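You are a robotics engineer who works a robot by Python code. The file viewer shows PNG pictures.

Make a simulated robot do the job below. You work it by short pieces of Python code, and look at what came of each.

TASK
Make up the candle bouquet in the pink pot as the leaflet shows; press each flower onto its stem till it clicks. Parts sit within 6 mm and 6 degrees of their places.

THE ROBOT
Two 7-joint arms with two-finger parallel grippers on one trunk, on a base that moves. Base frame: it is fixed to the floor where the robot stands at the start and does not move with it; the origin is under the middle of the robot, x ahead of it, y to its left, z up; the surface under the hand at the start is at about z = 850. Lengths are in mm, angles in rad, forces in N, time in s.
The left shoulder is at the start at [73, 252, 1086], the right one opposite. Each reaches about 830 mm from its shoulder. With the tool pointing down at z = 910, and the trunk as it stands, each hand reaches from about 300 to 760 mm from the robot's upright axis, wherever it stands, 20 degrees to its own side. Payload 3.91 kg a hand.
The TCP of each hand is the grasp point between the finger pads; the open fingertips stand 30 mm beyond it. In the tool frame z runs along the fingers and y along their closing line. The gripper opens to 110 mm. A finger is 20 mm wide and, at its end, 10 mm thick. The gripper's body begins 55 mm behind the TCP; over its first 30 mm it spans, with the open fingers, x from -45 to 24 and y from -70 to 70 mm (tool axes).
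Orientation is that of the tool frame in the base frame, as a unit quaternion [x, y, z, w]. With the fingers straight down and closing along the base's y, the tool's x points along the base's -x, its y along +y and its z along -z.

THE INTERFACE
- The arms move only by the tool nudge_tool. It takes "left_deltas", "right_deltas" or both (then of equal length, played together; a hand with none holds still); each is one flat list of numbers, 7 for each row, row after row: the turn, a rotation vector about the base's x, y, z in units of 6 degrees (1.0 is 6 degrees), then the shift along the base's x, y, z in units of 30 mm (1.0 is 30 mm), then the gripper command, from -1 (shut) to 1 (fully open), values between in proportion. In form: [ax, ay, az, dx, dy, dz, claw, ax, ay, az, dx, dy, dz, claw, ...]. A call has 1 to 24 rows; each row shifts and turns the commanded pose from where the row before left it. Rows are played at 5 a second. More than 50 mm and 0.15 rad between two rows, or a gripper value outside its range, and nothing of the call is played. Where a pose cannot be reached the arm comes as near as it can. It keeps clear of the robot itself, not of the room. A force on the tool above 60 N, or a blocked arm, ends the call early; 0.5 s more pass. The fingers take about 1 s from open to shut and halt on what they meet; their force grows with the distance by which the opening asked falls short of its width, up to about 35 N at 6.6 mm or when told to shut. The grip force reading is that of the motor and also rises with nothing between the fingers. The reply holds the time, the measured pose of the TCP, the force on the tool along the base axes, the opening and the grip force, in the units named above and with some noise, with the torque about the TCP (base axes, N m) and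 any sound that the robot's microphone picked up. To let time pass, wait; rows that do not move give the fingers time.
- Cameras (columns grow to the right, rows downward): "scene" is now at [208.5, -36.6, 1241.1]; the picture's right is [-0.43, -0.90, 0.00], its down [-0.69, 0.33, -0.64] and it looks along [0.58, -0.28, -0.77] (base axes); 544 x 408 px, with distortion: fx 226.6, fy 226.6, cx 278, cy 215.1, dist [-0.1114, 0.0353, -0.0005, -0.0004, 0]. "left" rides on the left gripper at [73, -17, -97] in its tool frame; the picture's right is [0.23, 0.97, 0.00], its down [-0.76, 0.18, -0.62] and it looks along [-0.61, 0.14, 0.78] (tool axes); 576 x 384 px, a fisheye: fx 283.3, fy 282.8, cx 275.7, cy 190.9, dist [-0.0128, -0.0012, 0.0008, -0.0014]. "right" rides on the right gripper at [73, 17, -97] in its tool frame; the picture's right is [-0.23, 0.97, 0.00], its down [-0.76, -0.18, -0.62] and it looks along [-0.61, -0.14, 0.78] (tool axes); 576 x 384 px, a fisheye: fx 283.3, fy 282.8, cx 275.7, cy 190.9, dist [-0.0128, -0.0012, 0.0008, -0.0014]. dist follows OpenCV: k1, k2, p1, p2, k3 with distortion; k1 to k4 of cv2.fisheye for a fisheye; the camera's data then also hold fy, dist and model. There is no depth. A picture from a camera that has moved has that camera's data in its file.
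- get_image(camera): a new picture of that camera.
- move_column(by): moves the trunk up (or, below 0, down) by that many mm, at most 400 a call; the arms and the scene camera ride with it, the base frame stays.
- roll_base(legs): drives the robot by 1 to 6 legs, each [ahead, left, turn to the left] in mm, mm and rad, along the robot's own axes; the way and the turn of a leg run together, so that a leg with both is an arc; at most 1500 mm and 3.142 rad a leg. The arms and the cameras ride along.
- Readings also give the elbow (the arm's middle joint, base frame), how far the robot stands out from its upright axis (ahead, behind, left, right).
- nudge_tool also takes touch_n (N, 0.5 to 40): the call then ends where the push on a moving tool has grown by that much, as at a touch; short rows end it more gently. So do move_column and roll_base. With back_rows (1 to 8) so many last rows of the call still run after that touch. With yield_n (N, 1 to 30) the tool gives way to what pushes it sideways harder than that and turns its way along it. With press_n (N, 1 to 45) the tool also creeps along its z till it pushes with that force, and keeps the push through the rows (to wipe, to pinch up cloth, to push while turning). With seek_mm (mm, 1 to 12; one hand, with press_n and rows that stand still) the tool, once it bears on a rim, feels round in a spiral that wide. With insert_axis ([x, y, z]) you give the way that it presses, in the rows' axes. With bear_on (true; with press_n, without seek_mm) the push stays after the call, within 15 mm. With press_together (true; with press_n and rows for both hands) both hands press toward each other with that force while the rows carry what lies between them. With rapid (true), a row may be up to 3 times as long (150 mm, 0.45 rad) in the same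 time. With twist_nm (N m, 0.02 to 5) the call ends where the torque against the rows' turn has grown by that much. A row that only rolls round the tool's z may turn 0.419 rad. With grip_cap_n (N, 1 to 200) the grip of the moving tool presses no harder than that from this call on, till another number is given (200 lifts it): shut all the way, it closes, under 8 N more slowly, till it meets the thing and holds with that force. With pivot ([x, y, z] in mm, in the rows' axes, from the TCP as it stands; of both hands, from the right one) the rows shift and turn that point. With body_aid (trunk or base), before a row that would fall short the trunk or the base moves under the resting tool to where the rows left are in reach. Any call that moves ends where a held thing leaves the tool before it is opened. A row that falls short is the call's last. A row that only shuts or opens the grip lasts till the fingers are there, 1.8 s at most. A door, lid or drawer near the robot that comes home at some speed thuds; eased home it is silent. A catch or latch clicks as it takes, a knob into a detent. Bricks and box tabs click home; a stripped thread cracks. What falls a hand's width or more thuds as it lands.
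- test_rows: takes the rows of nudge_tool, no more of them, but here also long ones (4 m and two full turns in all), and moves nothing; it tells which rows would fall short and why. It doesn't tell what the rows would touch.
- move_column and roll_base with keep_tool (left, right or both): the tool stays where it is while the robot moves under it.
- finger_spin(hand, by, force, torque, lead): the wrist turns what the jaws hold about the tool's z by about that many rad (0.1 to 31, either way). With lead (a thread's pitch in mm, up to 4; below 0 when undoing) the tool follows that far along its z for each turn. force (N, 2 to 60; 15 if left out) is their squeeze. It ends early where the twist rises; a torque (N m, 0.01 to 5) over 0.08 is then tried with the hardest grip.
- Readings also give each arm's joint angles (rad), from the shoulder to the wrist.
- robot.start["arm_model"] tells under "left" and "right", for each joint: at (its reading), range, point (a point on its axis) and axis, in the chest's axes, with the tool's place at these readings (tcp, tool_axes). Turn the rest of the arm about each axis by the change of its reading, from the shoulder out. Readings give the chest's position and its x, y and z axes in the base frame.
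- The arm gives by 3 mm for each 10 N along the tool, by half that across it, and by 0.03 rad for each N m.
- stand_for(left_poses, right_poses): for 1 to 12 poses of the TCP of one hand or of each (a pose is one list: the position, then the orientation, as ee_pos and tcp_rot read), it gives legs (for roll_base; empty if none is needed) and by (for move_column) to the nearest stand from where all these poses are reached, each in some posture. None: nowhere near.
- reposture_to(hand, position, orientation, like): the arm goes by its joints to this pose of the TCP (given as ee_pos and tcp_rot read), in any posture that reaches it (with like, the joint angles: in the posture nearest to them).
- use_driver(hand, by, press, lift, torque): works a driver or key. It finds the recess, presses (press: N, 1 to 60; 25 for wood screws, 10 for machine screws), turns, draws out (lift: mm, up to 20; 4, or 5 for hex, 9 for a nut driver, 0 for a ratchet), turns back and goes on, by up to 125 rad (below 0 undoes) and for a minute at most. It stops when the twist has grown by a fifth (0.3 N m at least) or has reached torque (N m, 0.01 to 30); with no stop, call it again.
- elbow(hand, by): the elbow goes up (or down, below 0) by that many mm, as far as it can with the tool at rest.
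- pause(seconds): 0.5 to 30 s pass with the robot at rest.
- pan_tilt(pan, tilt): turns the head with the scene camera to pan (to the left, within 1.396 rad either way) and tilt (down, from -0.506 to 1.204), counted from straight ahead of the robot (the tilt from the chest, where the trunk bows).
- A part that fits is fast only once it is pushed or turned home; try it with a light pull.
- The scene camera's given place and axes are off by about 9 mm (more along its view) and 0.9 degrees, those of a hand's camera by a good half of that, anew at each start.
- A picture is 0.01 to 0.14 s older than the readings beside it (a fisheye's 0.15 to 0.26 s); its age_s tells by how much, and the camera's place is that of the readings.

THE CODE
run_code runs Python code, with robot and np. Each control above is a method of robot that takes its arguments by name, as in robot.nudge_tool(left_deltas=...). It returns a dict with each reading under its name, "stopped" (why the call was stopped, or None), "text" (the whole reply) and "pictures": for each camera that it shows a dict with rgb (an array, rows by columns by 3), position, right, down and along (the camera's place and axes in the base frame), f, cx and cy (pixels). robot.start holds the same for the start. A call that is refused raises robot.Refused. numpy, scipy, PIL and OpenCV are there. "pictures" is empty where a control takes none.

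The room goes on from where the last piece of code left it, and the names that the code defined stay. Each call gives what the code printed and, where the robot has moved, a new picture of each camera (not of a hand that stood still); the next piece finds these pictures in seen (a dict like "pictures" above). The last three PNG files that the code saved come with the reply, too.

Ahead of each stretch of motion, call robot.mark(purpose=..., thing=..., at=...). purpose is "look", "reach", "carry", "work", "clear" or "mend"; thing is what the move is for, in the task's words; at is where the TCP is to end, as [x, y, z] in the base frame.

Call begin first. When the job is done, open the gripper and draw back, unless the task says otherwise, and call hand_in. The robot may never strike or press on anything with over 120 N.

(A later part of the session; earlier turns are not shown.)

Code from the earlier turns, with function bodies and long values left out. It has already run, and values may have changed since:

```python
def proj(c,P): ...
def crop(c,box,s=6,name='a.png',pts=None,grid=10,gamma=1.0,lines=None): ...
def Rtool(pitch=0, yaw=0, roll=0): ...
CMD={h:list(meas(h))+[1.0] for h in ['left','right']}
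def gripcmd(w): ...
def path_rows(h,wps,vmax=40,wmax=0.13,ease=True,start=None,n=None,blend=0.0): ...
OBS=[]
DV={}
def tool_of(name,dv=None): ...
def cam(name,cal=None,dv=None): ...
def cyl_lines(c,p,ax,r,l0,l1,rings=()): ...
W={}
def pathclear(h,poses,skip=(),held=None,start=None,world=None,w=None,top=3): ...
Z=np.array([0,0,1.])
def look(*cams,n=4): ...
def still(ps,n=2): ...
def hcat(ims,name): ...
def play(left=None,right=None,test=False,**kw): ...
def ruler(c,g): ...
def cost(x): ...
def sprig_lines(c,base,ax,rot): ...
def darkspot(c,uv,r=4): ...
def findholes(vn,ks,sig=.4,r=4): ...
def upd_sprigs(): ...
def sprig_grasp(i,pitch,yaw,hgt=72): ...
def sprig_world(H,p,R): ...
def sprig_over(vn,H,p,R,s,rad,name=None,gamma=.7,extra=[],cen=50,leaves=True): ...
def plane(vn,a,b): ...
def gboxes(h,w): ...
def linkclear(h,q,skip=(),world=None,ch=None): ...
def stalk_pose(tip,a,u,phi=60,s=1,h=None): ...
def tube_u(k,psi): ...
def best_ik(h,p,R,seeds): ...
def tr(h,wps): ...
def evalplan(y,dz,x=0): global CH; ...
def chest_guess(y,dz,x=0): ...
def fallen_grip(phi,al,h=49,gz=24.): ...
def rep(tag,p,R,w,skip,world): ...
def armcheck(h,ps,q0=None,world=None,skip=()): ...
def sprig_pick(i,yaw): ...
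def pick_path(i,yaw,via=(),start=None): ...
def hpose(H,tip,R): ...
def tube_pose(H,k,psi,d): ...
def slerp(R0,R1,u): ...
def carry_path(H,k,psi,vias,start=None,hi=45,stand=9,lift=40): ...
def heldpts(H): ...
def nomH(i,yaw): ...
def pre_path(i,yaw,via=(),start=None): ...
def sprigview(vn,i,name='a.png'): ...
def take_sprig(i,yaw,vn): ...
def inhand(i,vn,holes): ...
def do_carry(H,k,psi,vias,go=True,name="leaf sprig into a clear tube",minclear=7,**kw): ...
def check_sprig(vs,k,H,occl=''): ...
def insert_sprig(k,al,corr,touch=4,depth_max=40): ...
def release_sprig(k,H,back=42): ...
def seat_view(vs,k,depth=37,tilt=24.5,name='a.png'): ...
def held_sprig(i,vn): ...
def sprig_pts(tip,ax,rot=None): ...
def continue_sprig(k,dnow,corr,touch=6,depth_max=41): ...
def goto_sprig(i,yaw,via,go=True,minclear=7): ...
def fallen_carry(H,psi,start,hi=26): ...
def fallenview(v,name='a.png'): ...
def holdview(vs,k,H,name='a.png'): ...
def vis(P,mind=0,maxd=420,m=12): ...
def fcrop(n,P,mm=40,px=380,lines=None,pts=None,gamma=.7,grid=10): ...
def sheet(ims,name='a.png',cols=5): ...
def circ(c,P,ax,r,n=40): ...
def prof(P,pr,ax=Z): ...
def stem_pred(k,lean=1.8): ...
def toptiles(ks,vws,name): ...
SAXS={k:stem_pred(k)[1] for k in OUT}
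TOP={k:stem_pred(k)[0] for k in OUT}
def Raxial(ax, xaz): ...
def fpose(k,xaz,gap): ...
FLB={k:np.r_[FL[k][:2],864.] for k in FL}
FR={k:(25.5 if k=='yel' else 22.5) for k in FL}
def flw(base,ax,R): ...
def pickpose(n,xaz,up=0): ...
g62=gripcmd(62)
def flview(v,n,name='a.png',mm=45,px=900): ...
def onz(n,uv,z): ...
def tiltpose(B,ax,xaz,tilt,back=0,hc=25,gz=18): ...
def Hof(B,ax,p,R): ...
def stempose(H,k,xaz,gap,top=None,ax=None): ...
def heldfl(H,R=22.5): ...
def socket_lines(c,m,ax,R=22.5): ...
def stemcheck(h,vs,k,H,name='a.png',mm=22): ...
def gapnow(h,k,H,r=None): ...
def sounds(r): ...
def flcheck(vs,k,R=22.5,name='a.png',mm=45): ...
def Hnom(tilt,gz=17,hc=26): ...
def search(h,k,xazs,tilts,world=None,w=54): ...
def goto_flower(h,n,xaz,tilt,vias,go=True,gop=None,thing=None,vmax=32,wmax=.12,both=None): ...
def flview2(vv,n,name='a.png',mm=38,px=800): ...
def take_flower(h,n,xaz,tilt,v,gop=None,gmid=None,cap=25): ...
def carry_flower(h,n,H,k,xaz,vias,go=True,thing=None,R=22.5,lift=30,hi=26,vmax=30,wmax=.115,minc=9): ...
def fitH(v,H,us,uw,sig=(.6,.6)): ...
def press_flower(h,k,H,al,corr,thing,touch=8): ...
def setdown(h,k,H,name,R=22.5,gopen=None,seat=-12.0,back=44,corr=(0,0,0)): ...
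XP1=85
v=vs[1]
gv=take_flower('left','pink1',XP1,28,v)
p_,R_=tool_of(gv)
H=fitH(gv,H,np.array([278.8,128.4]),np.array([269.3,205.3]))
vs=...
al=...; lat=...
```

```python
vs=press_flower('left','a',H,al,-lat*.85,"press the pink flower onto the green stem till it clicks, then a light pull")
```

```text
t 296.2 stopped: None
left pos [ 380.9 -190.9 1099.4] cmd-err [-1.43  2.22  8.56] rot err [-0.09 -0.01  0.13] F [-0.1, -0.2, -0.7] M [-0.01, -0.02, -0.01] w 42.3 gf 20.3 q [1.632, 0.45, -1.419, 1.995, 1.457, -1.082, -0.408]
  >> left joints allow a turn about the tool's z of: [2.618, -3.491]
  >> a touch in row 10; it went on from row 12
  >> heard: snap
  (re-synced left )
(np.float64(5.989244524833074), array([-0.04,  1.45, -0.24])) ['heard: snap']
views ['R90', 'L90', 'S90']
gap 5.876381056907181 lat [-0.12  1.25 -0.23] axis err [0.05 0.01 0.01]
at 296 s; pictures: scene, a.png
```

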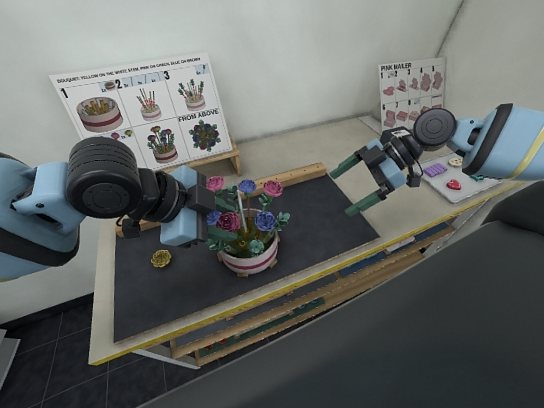

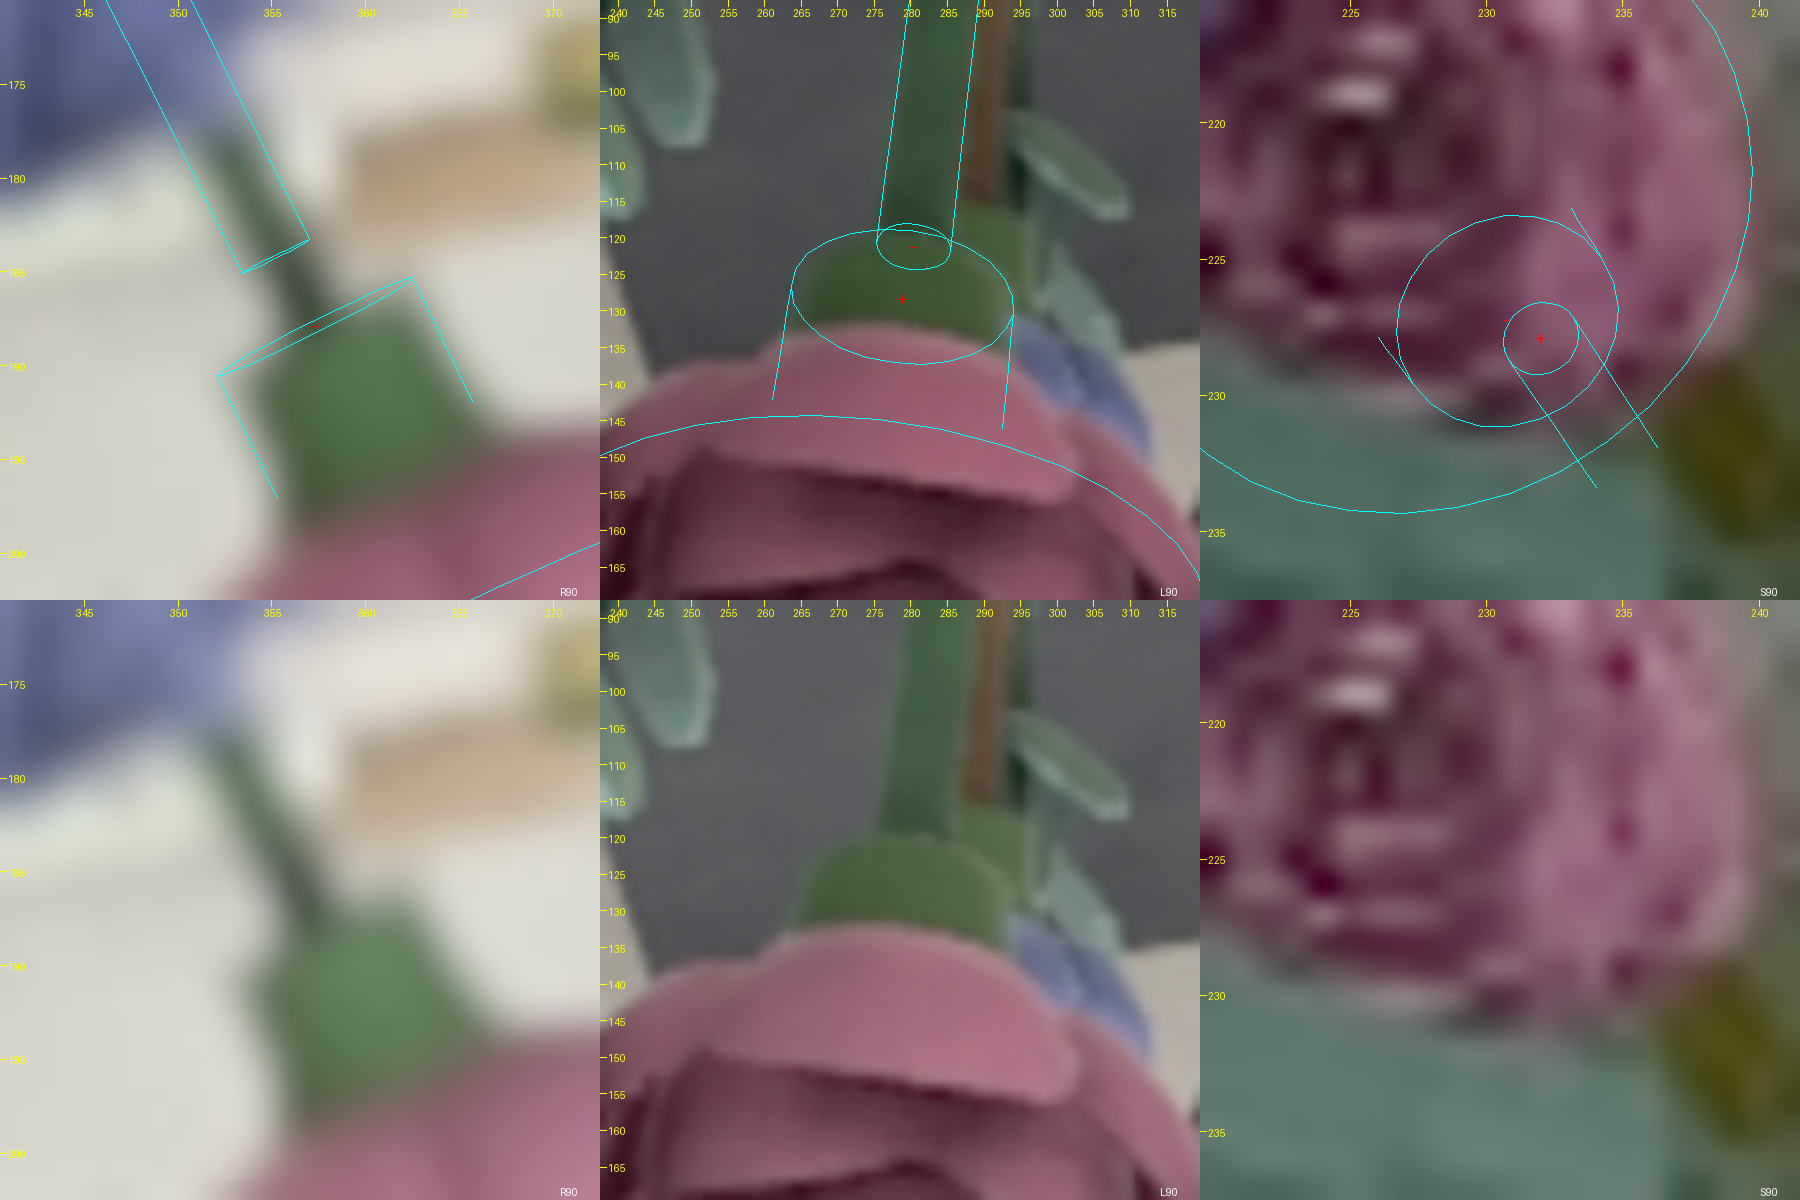

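```python
vs=setdown('left','a',H,"pink flower on its green stem",seat=-12.0,gopen=gripcmd(54),corr=(0,-.6,0))
if vs:
    flcheck(vs,'a')
    ax=SAXS['o']
    sheet([fcrop(n,TOP['o'],mm=12,px=380,lines=lambda c:cyl_lines(c,TOP['o'],ax,2.75,-14,0,[(0,2.75)]),grid=2) for n in ['L79','L81','L84','L86','L89',vs[1],'R70','R71','R81','S87']],'b.png',5); print(TOP['o'])
```

```text
t 298.1 stopped: stopped in row 6 (left hand): the force on the tool changed by as much as was asked; the commanded pose now lies on the row's line, as far along as the tool got
left pos [ 384.6 -195.3 1083.2] cmd-err [-0.84  0.14  3.76] rot err [ 0.09 -0.05  0.08] F [-0.1, 0.5, 1.3] M [-0.02, 0.06, 0.0] w 42.3 gf 21.1 q [1.604, 0.442, -1.436, 1.974, 1.428, -1.065, -0.422]
  >> left joints allow a turn about the tool's z of: [2.443, -3.491]
  >> stopped in row 6 (left hand): the force on the tool changed by as much as was asked; the commanded pose now lies on the row's line, as far along as the tool got
  (re-synced left )
seated at -10.922415686050787 [ 0.04  0.69 -0.1 ] []
t 300.0 stopped: None
left pos [ 382.6 -169.5 1118.9] cmd-err [ 0.98 -0.21 -0.39] rot err [ 0.09 -0.05  0.08] F [-0.6, -0.1, -0.3] M [0.01, -0.02, -0.02] w 54.1 gf 0.1 q [1.649, 0.511, -1.377, 2.026, 1.517, -1.115, -0.442]
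  >> left joints allow a turn about the tool's z of: [2.443, -3.491]
[]
views ['R91', 'L91', 'S91']
[ 448.68 -246.17 1087.89]
at 300 s; pictures: scene, left, a.png, b.png
```

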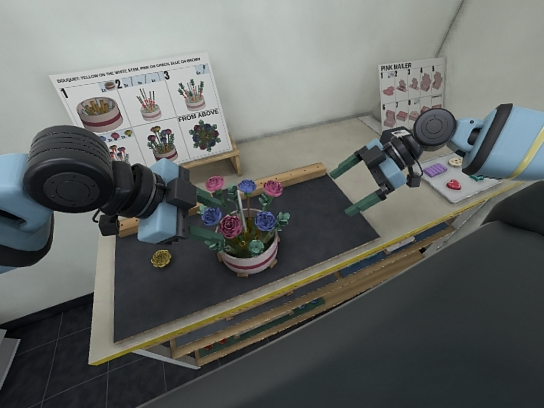

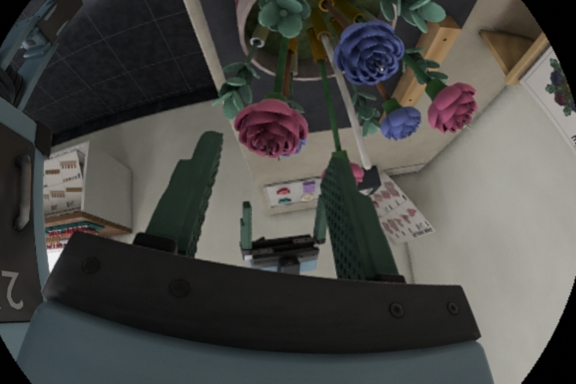

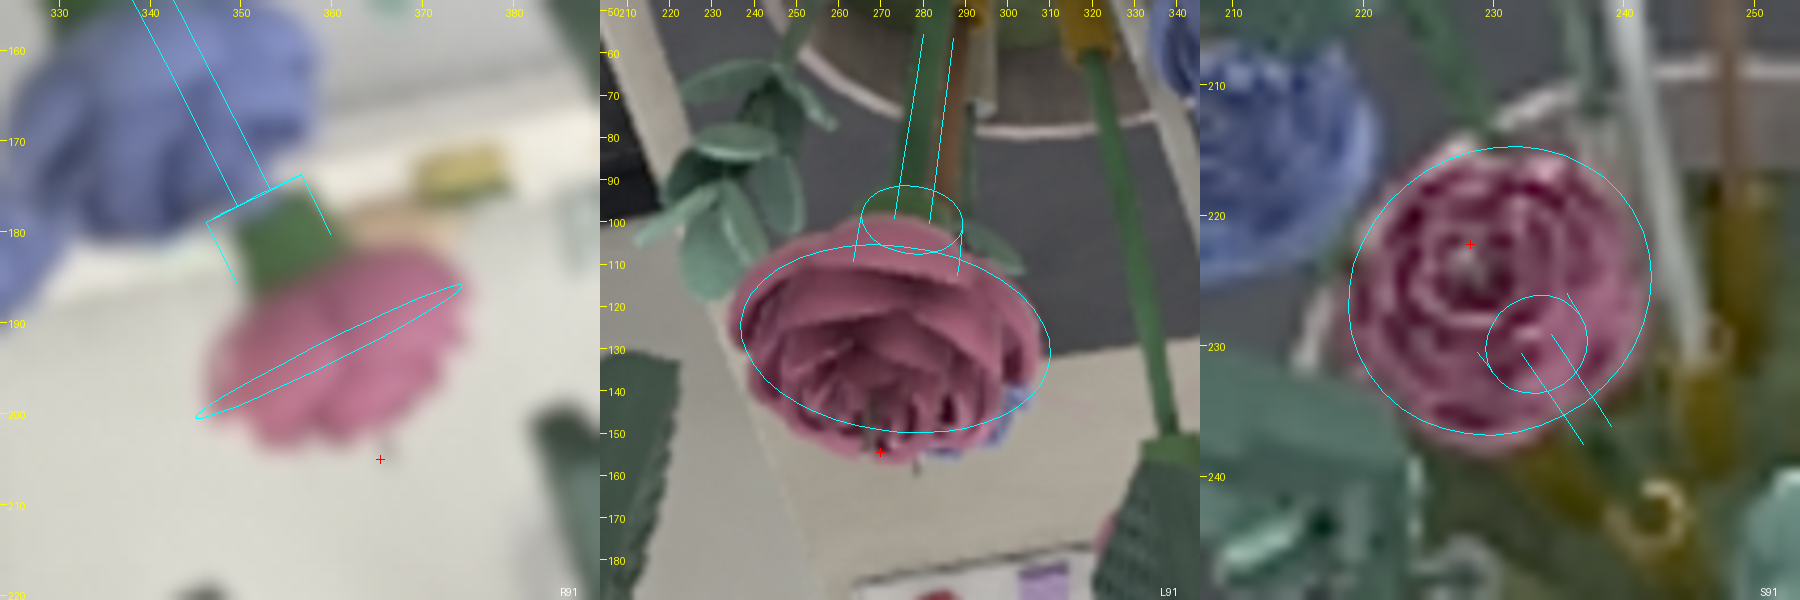

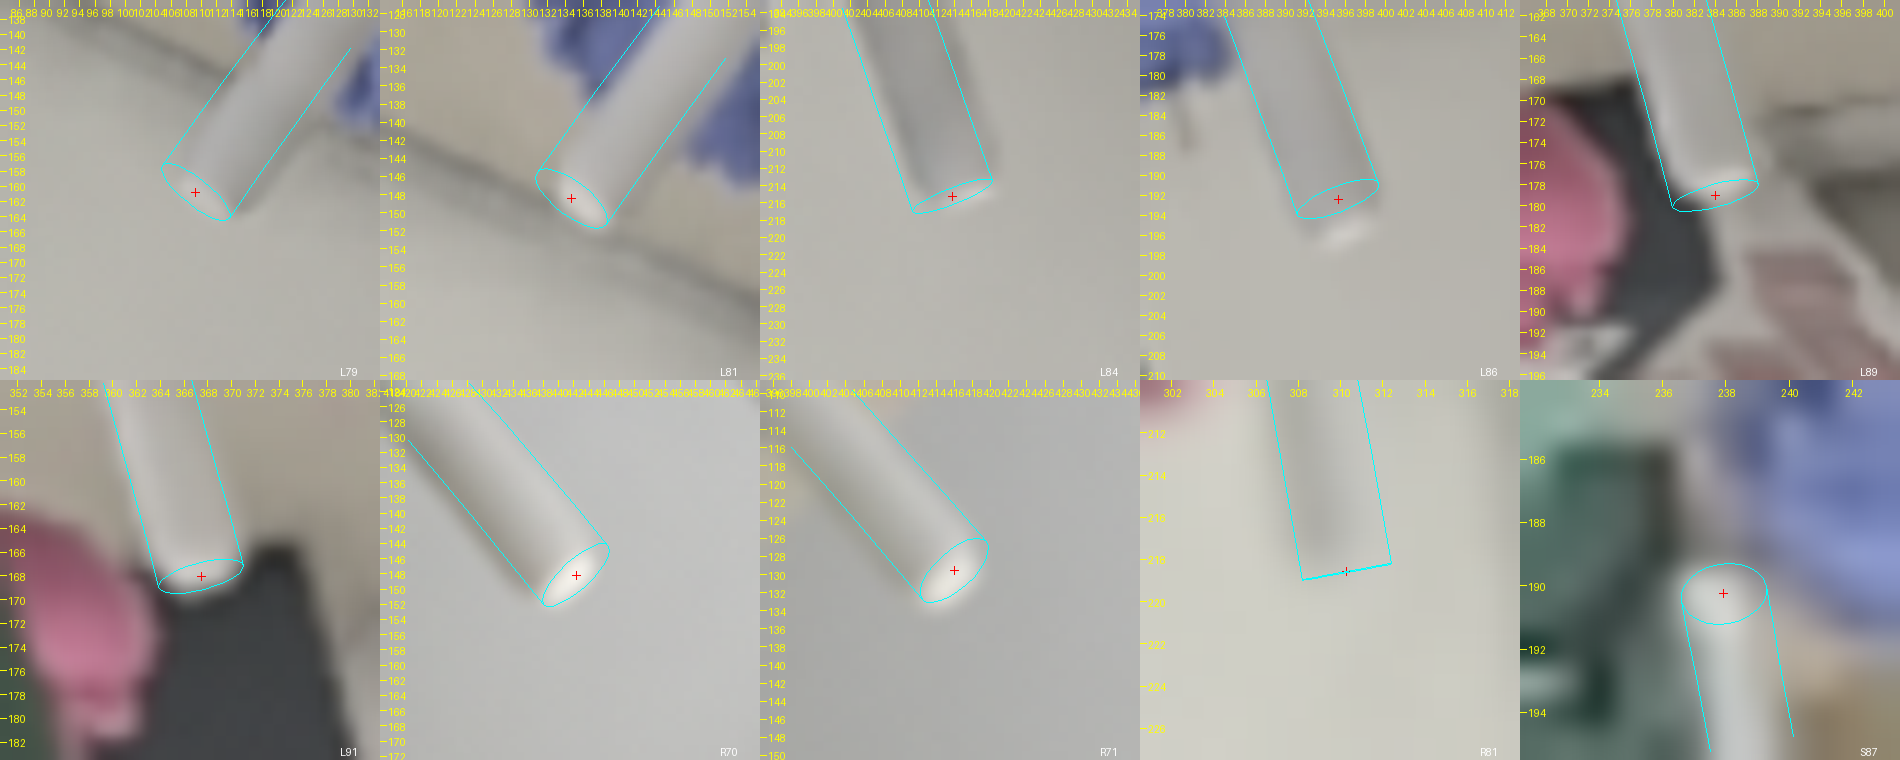

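```python
p,R,_=CMD['left']; XY=90; g68=gripcmd(68)
vs=goto_flower('left','yel',XY,28,[(p+np.array([8,50,10]),.1),([470,-20,1060],.7)],thing="yellow candle flower",gop=g68)
if vs:
    v=vs[1]; print([o[:2] for o in OBS if o[0]==v], DV.get(v))
```

```text
12 [(6.0, 'mat', 'tip+', 12), (6.0, 'mat', 'tip-', 12), (8.6, 'yel', 'tip+', 12), (8.6, 'yel', 'tip-', 12), (15.0, 'yel', 'fin-', 12), (15.5, 'yel', 'fin+', 12)] {'margin': (0.46, 'j4', 1), 'link': (134, 'yel', 'fore', 12), 'bad': [], 'q': array([ 1.29,  0.64, -1.39,  1.45,  1.59, -1.09, -0.88])} every row is in reach
t 302.9 stopped: None
left pos [504.   10.4 941.1] cmd-err [0.13 0.04 0.81] rot err [-0.07 -0.08  0.02] F [-0.2, -1.1, -0.1] M [-0.04, -0.03, -0.02] w 68.2 gf 0.0 q [1.384, 0.709, -1.433, 1.508, 1.672, -1.112, -0.881]
  >> left joints allow a turn about the tool's z of: [2.094, -3.84]
[] [(174.73509168033968, 'yel', 'fore')]
views ['R92', 'L92', 'S92']
L92 {'g5': (-0.5, 3.1), 'g6': (1.3, 0.4), 's1': (-0.1, -2.1), 's2': (0.2, -1.6), 's3': (-0.1, -0.7), 's4': (0.1, -0.6), 's5': (0.2, -0.6), 's7': (-2.2, -0.7)}
[ 0.56 -0.73  0.49  0.15 -0.02 -0.03]
[('L92', 'g5'), ('L92', 'g6'), ('L92', 's1'), ('L92', 's2'), ('L92', 's3'), ('L92', 's4'), ('L92', 's5'), ('L92', 's7')] [ 0.56 -0.73  0.49  0.15 -0.02 -0.03]
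at 303 s; pictures: scene, left, a.png
```

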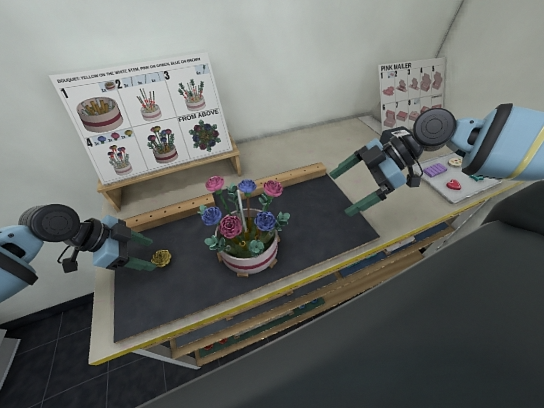

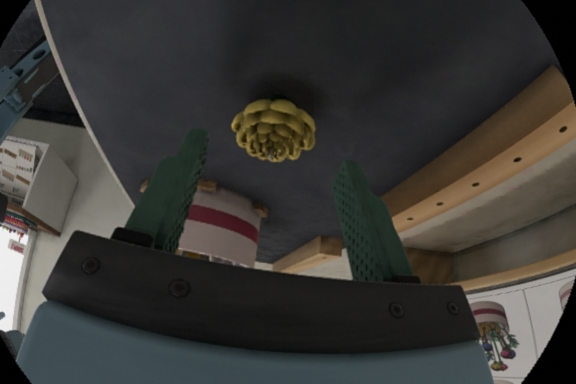

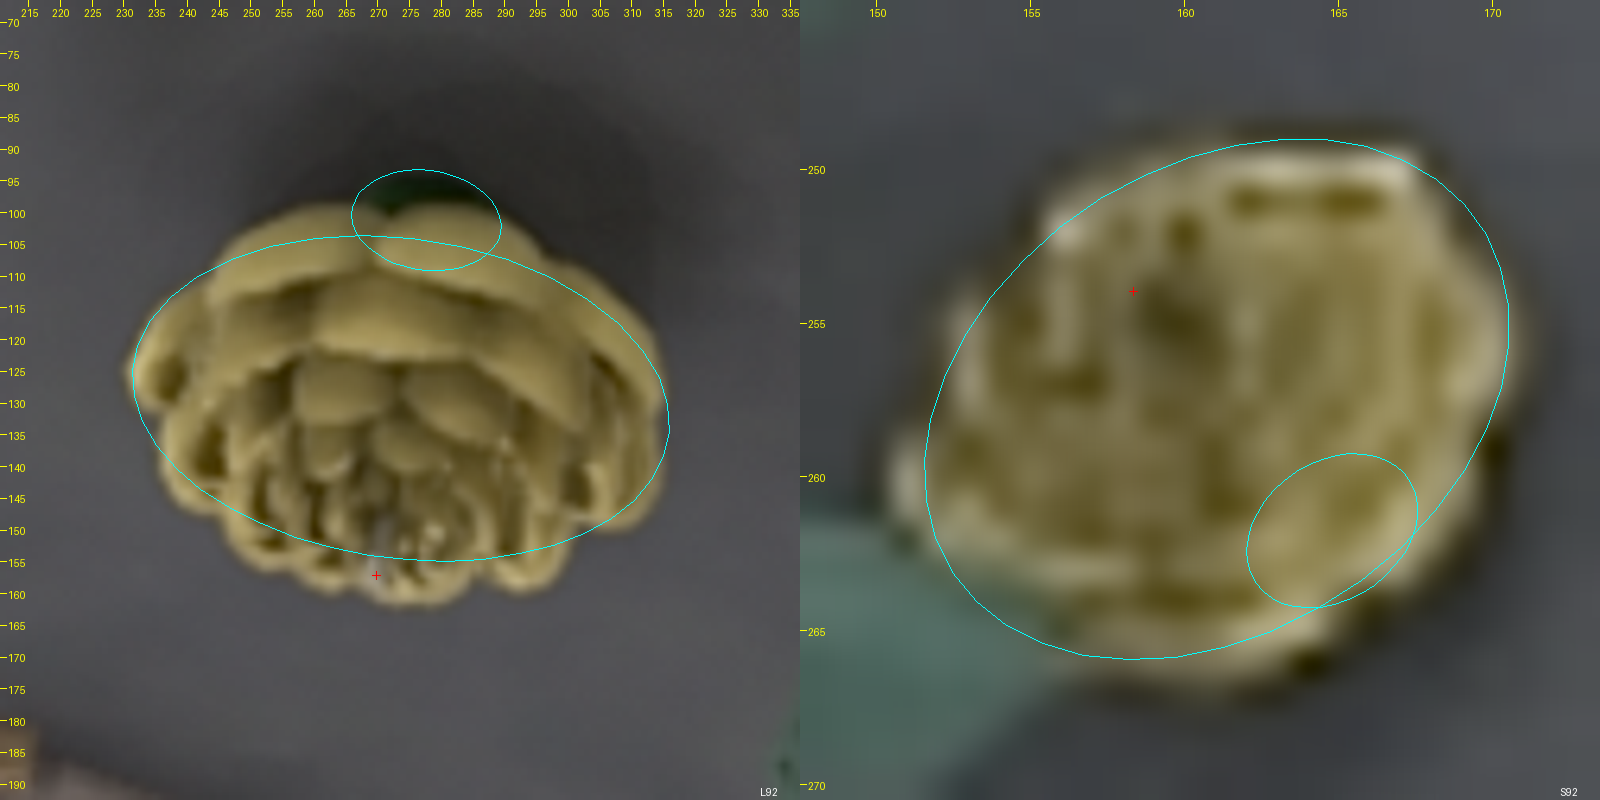

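```python
gv=take_flower('left','yel',XY,28,vs[1],gop=g68,gmid=g62)
print(proj(cam(gv),np.array([FLB['yel'],FLB['yel']+Z*43.3])))
```

```text
actual-cmd [ 0.71 -0.4   0.88]
t 305.3 stopped: None
left pos [503.   -7.6 902.3] cmd-err [-0.87  1.76 -0.91] rot err [-0.07  0.08 -0.02] F [0.3, -0.2, -0.1] M [0.0, -0.01, -0.02] w 48.7 gf 21.5 q [1.346, 0.648, -1.477, 1.449, 1.646, -1.042, -0.888]
  >> left joints allow a turn about the tool's z of: [2.094, -3.84]
[]
views ['R93', 'L93', 'S93']
L93 {'s2': (0.5, -2.3), 's3': (0.1, -1.0), 's4': (-0.1, -0.6), 's5': (-0.1, -0.4)}
[ 0.7  -0.67  0.42  0.05 -0.02 -0.01]
[[280.31 131.8 ]
 [270.52 209.35]]
at 305 s; pictures: scene, left, a.png
```

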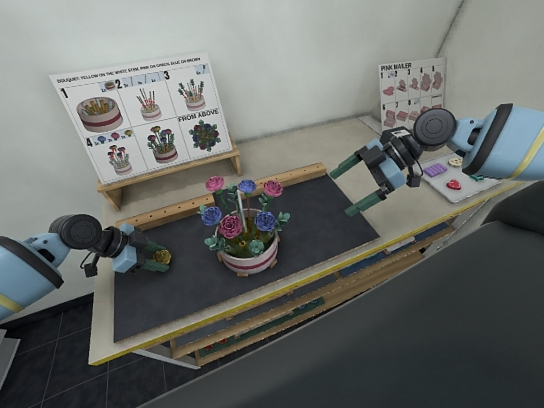

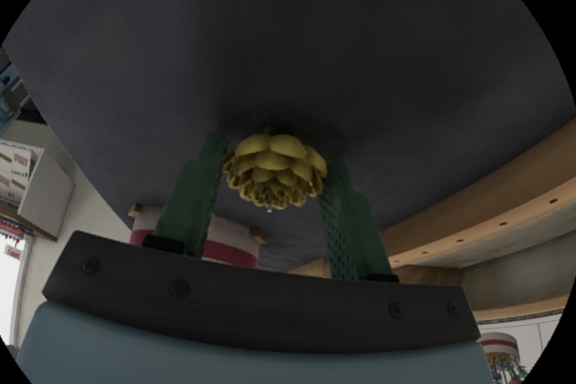

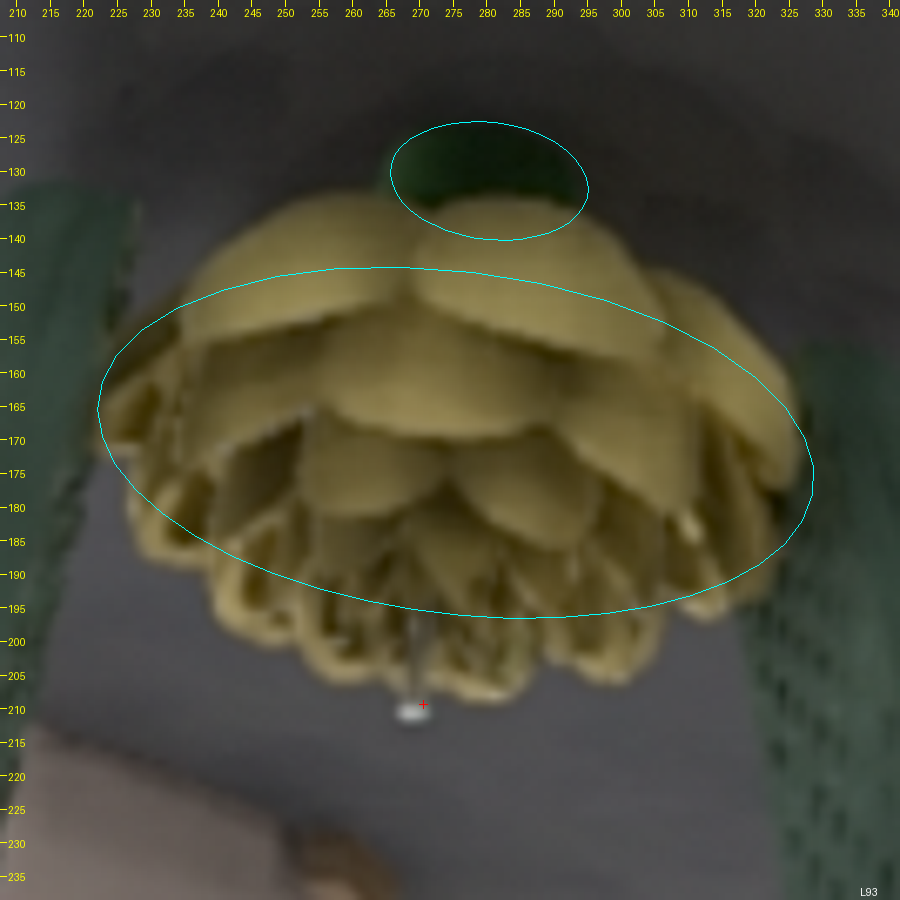

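```python
p_,R_=tool_of(gv); H=Hof(FLB['yel'],Z,p_,R_); CMD['left'][0]=p_; W.pop('yel')
H=fitH(gv,H,np.array([278.8,132.2]),np.array([268.8,210])); print(H,H['tip']+25*H['ax'])
SAXS['o']=Z.copy()
vs=carry_flower('left','yel',H,'o',90,[([490,-45,1050],.3),([455,-160,1160],.8)],thing="yellow flower to the white stem",R=25.5,hi=28,vmax=30)
if vs: al,lat=stemcheck('left',vs,'o',H)
```

```text
fitH [-0.31 -0.72 -0.24  0.04  0.06] [ 0.02 -0.01  0.03 -0.09]
{'tip': array([11.33, -0.22, 39.72]), 'ax': array([-0.47, -0.  , -0.88])} [-0.45 -0.22 17.67]
15 [(27.1, 'stemo', 'tip-', 14), (27.4, 'stemo', 'tip+', 14), (38.8, 'flc', 'tip+', 14), (39.6, 'fla', 'tip-', 14)] {'margin': (0.59, 'j2', 13), 'link': (157, 'stemo', 'fore', 15), 'bad': [], 'q': array([ 1.7 ,  0.2 , -1.39,  1.53,  1.62, -1.26, -0.25])} every row is in reach [ 448.9  -237.45 1156.26]
t 308.8 stopped: None
left pos [ 447.8 -237.7 1135.7] cmd-err [-1.1  -0.25 -0.56] rot err [ 0.04  0.07 -0.02] F [-0.5, 0.4, -0.2] M [0.03, 0.03, 0.02] w 48.7 gf 21.0 q [1.745, 0.194, -1.4, 1.527, 1.674, -1.264, -0.244]
  >> left joints allow a turn about the tool's z of: [2.618, -3.316]
[] [(172.56302584312246, 'stemo', 'fore')]
views ['R94', 'L94', 'S94']
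gap 7.08789110031239 lat [-0.99 -0.71  0.  ] axis err [ 0.   -0.05  0.  ]
at 309 s; pictures: scene, left, a.png
```

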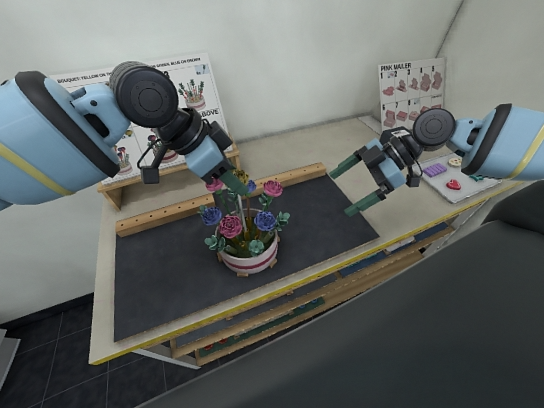

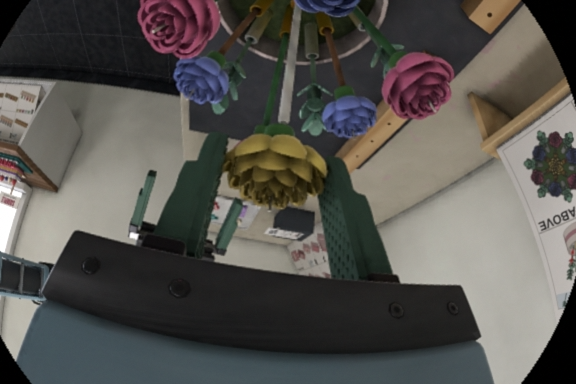

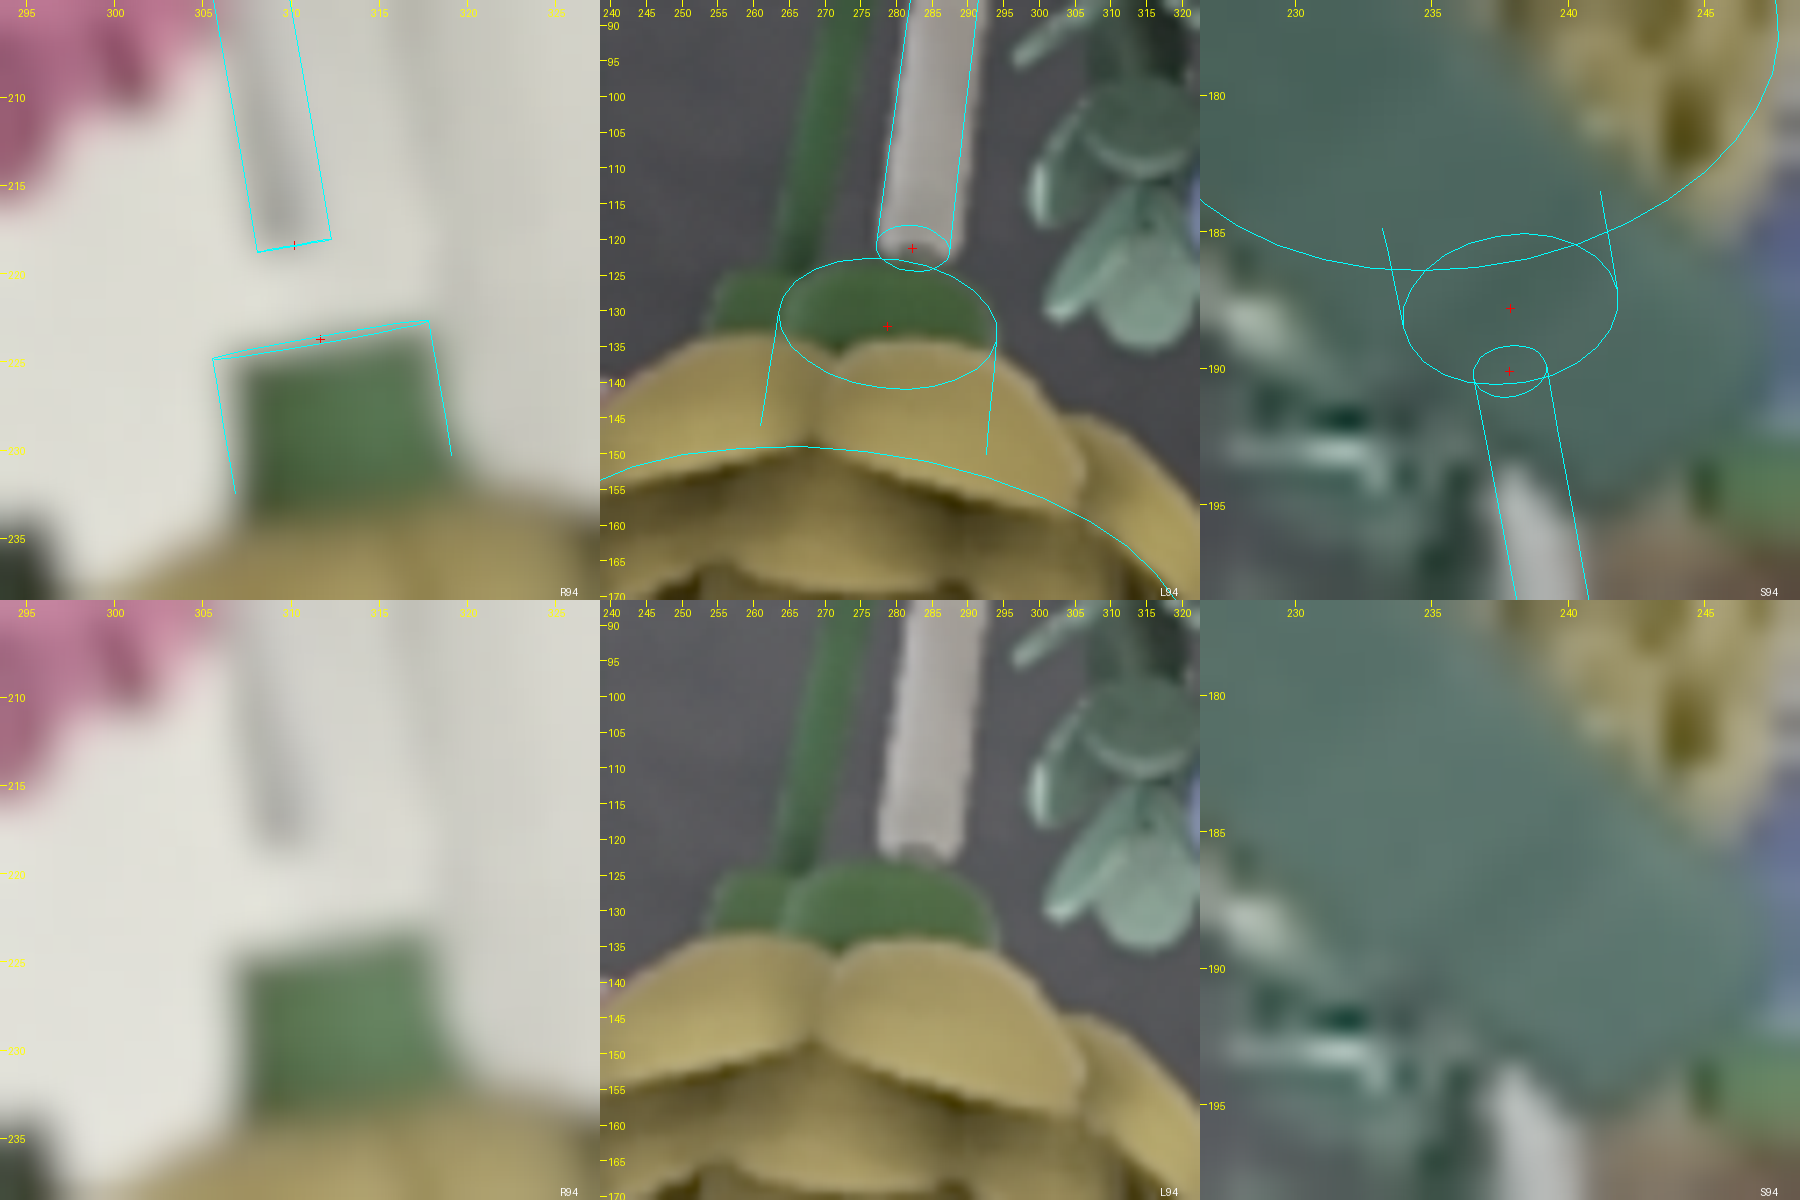

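```python
vs=press_flower('left','o',H,al,[1.4,.5,0],"press the yellow flower onto the white stem till it clicks, then a light pull")
```

```text
t 312.5 stopped: None
left pos [ 450.  -236.4 1133.2] cmd-err [-0.3   0.55  7.03] rot err [-0.29  0.05 -0.09] F [-0.2, 0.4, -0.6] M [-0.02, 0.09, 0.02] w 48.7 gf 20.9 q [1.751, 0.199, -1.405, 1.525, 1.681, -1.255, -0.253]
  >> left joints allow a turn about the tool's z of: [2.618, -3.316]
  >> a touch in row 10; it went on from row 12
  >> heard: snap
  (re-synced left )
(np.float64(5.525381289225152), array([0.89, 0.64, 0.  ])) ['heard: snap']
views ['R95', 'L95', 'S95']
gap 5.789886833420496 lat [1.23 0.71 0.  ] axis err [ 0.27 -0.04  0.  ]
at 313 s; pictures: scene, a.png
```

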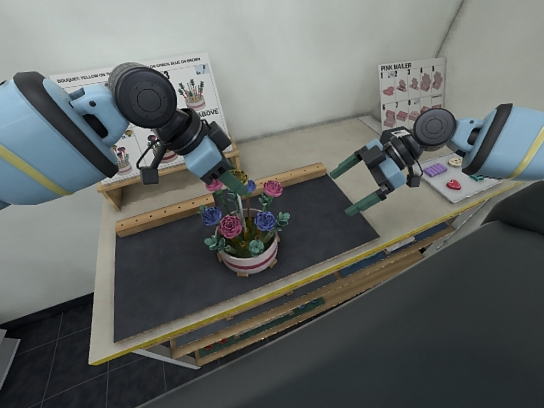

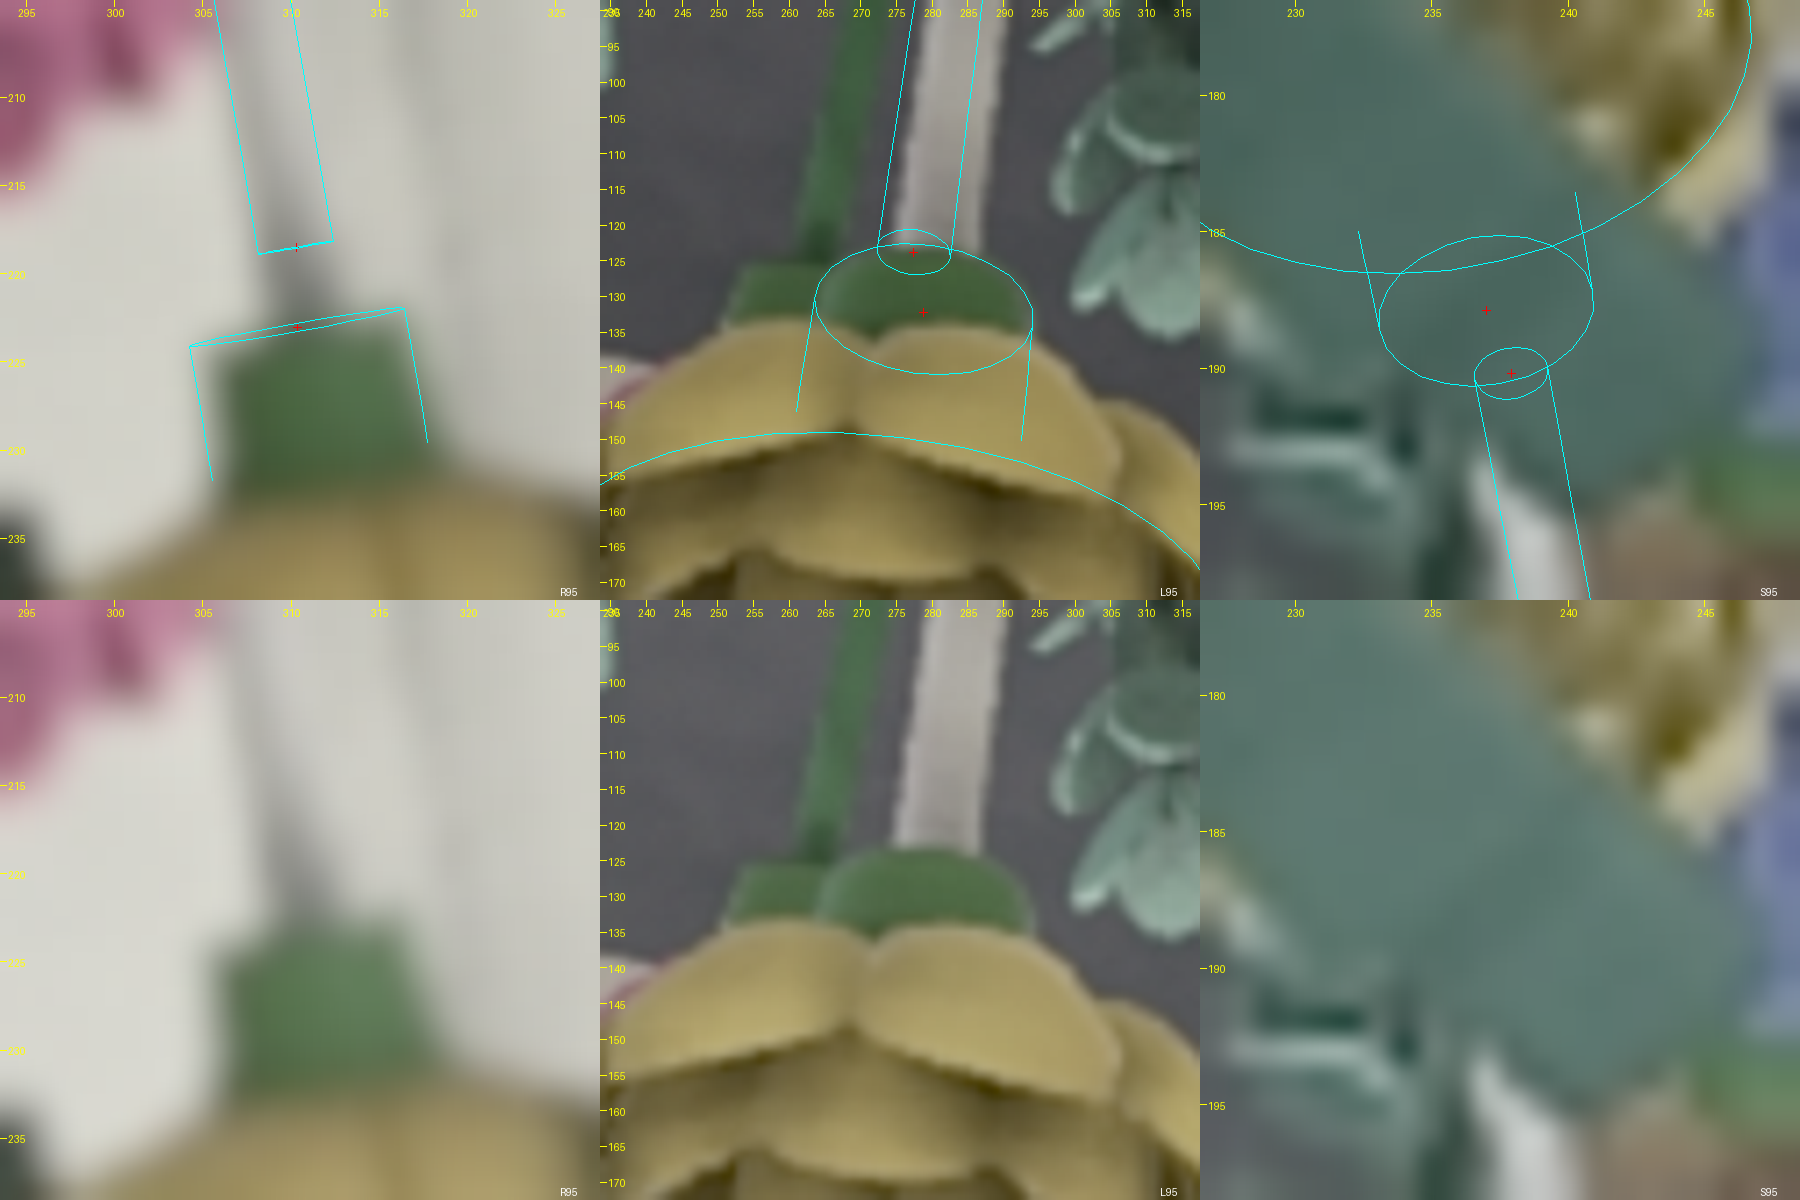

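```python
vs=setdown('left','o',H,"yellow flower on the white stem",R=25.5,seat=-12.0,gopen=gripcmd(62),corr=(-.6,-.6,0),back=46)
if vs: flcheck(vs,'o',R=25.5)
```

```text
t 314.5 stopped: stopped in row 6 (left hand): the force on the tool changed by as much as was asked; the commanded pose now lies on the row's line, as far along as the tool got
left pos [ 449.5 -237.6 1117.1] cmd-err [-0.07 -0.45  3.12] rot err [-0.29  0.05 -0.09] F [-0.1, 0.1, 1.5] M [-0.03, -0.03, -0.02] w 48.7 gf 21.3 q [1.721, 0.202, -1.419, 1.536, 1.653, -1.234, -0.253]
  >> left joints allow a turn about the tool's z of: [2.618, -3.316]
  >> stopped in row 6 (left hand): the force on the tool changed by as much as was asked; the commanded pose now lies on the row's line, as far along as the tool got
  (re-synced left )
seated at -11.31767142131298 [ 0.05 -0.21  0.  ] []
t 316.4 stopped: None
left pos [ 449.3 -214.9 1157.1] cmd-err [ 0.29  0.87 -0.87] rot err [-0.29  0.05 -0.09] F [-0.3, 0.0, 0.1] M [-0.04, -0.03, 0.0] w 62.1 gf 0.2 q [1.772, 0.251, -1.361, 1.562, 1.71, -1.306, -0.258]
  >> left joints allow a turn about the tool's z of: [2.618, -3.316]
[]
views ['R96', 'L96', 'S96']
at 316 s; pictures: scene, left, a.png
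```

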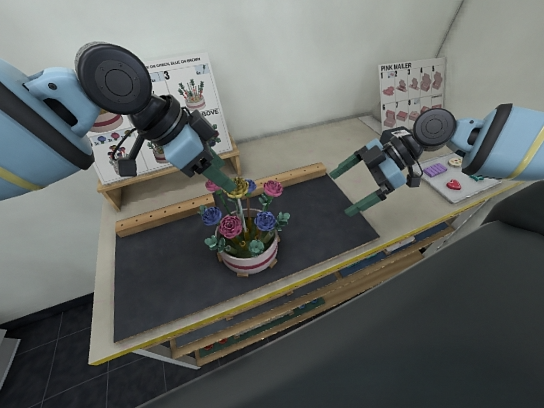

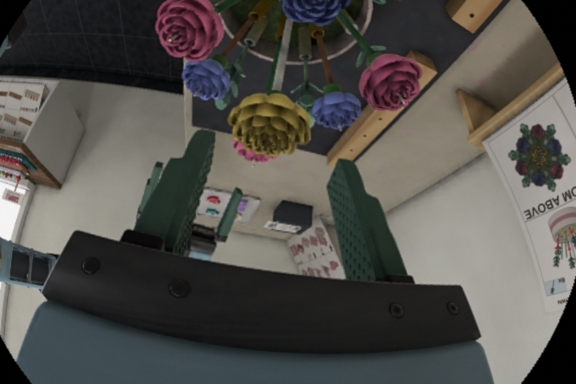

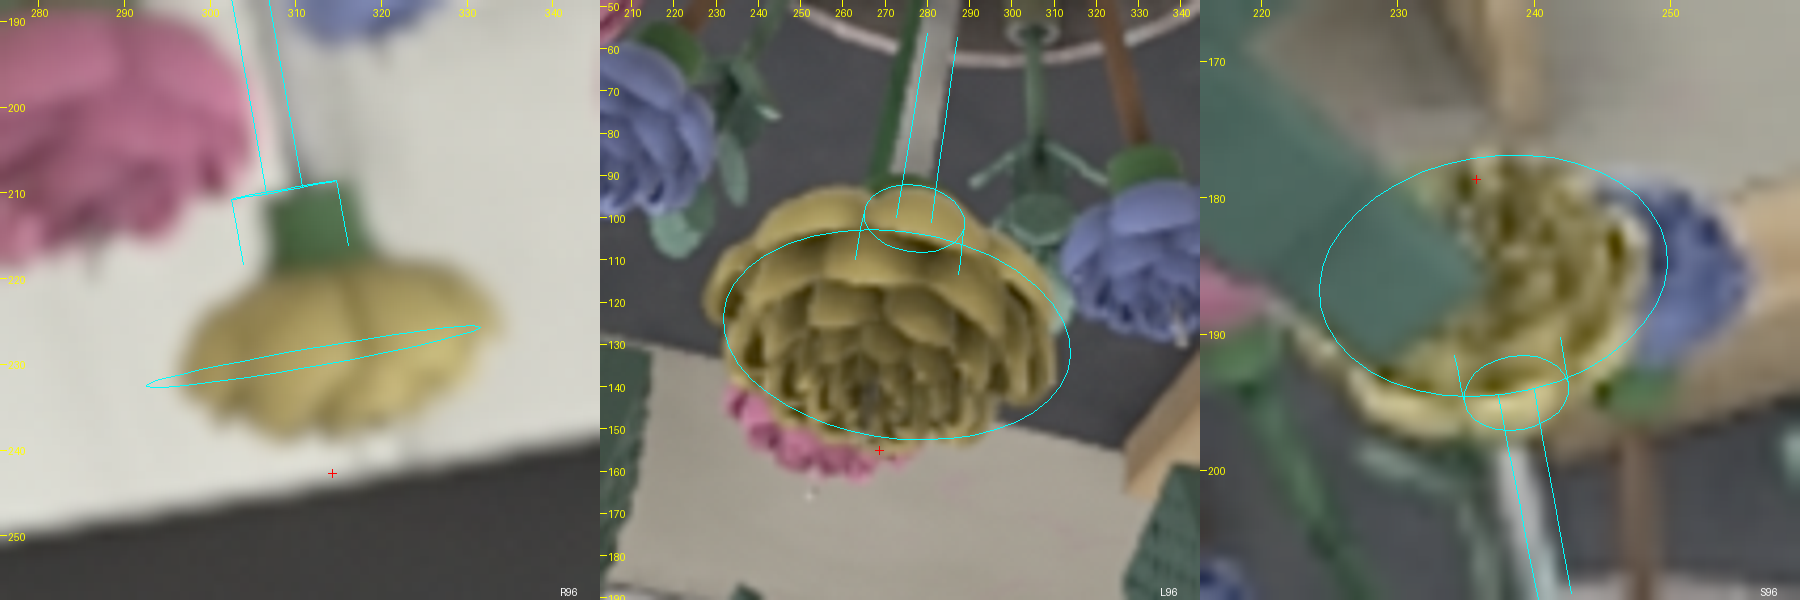

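```python
p,R,_=CMD['left']; Rw=Rtool(42,-92); pw=np.array([452,-10,1095.])
ps=path_rows('left',[(p+np.array([0,45,20]),slerp(R,Rw,.15),gripcmd(70)),(np.array([451,-70,1150.]),slerp(R,Rw,.7),.9),(pw,Rw,1.0)],vmax=30,wmax=.1,blend=.8)
pc=pathclear('left',ps,top=4); ac=armcheck('left',ps); t=tr('left',ps); print(len(ps),pc,ac,t)
if 'every row' in t and pc[0][0]>10:
    robot.mark(purpose="clear",thing="finished candle bouquet",at=[float(x) for x in pw])
    r=play(left=still(ps,2)); print(sounds(r))
    vs=look('right','left','scene',n=6)
    hcat([crop(cam(vs[0]),(200,20,400,255),4,None,gamma=.8),crop(cam(vs[1]),(175,10,395,245),4,None,gamma=.7)],'a.png')
    crop(cam(vs[2]),(185,165,305,285),8,'b.png',gamma=.8)
```

```text
9 [(28.7, 'flo', 'tip+', 0), (28.8, 'flo', 'tip-', 0), (50.7, 'fla', 'tip-', 0), (51.4, 'flc', 'tip+', 0)] {'margin': (0.68, 'j6', 1), 'link': (192, 'flo', 'fore', 0), 'bad': [], 'q': array([ 1.43,  0.85, -1.17,  1.82,  1.88, -1.2 , -0.74])} every row is in reach
t 318.7 stopped: None
left pos [ 451.8   -9.  1093.6] cmd-err [-0.2  1.  -1.4] rot err [-0.28 -0.12 -0.12] F [-0.4, -0.2, -0.2] M [0.01, -0.02, 0.0] w 109.1 gf 0.0 q [1.447, 0.864, -1.204, 1.819, 1.895, -1.178, -0.757]
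  >> left joints allow a turn about the tool's z of: [2.269, -4.363]
[]
views ['R97', 'L97', 'S97']
at 319 s; pictures: scene, left, a.png, b.png
```

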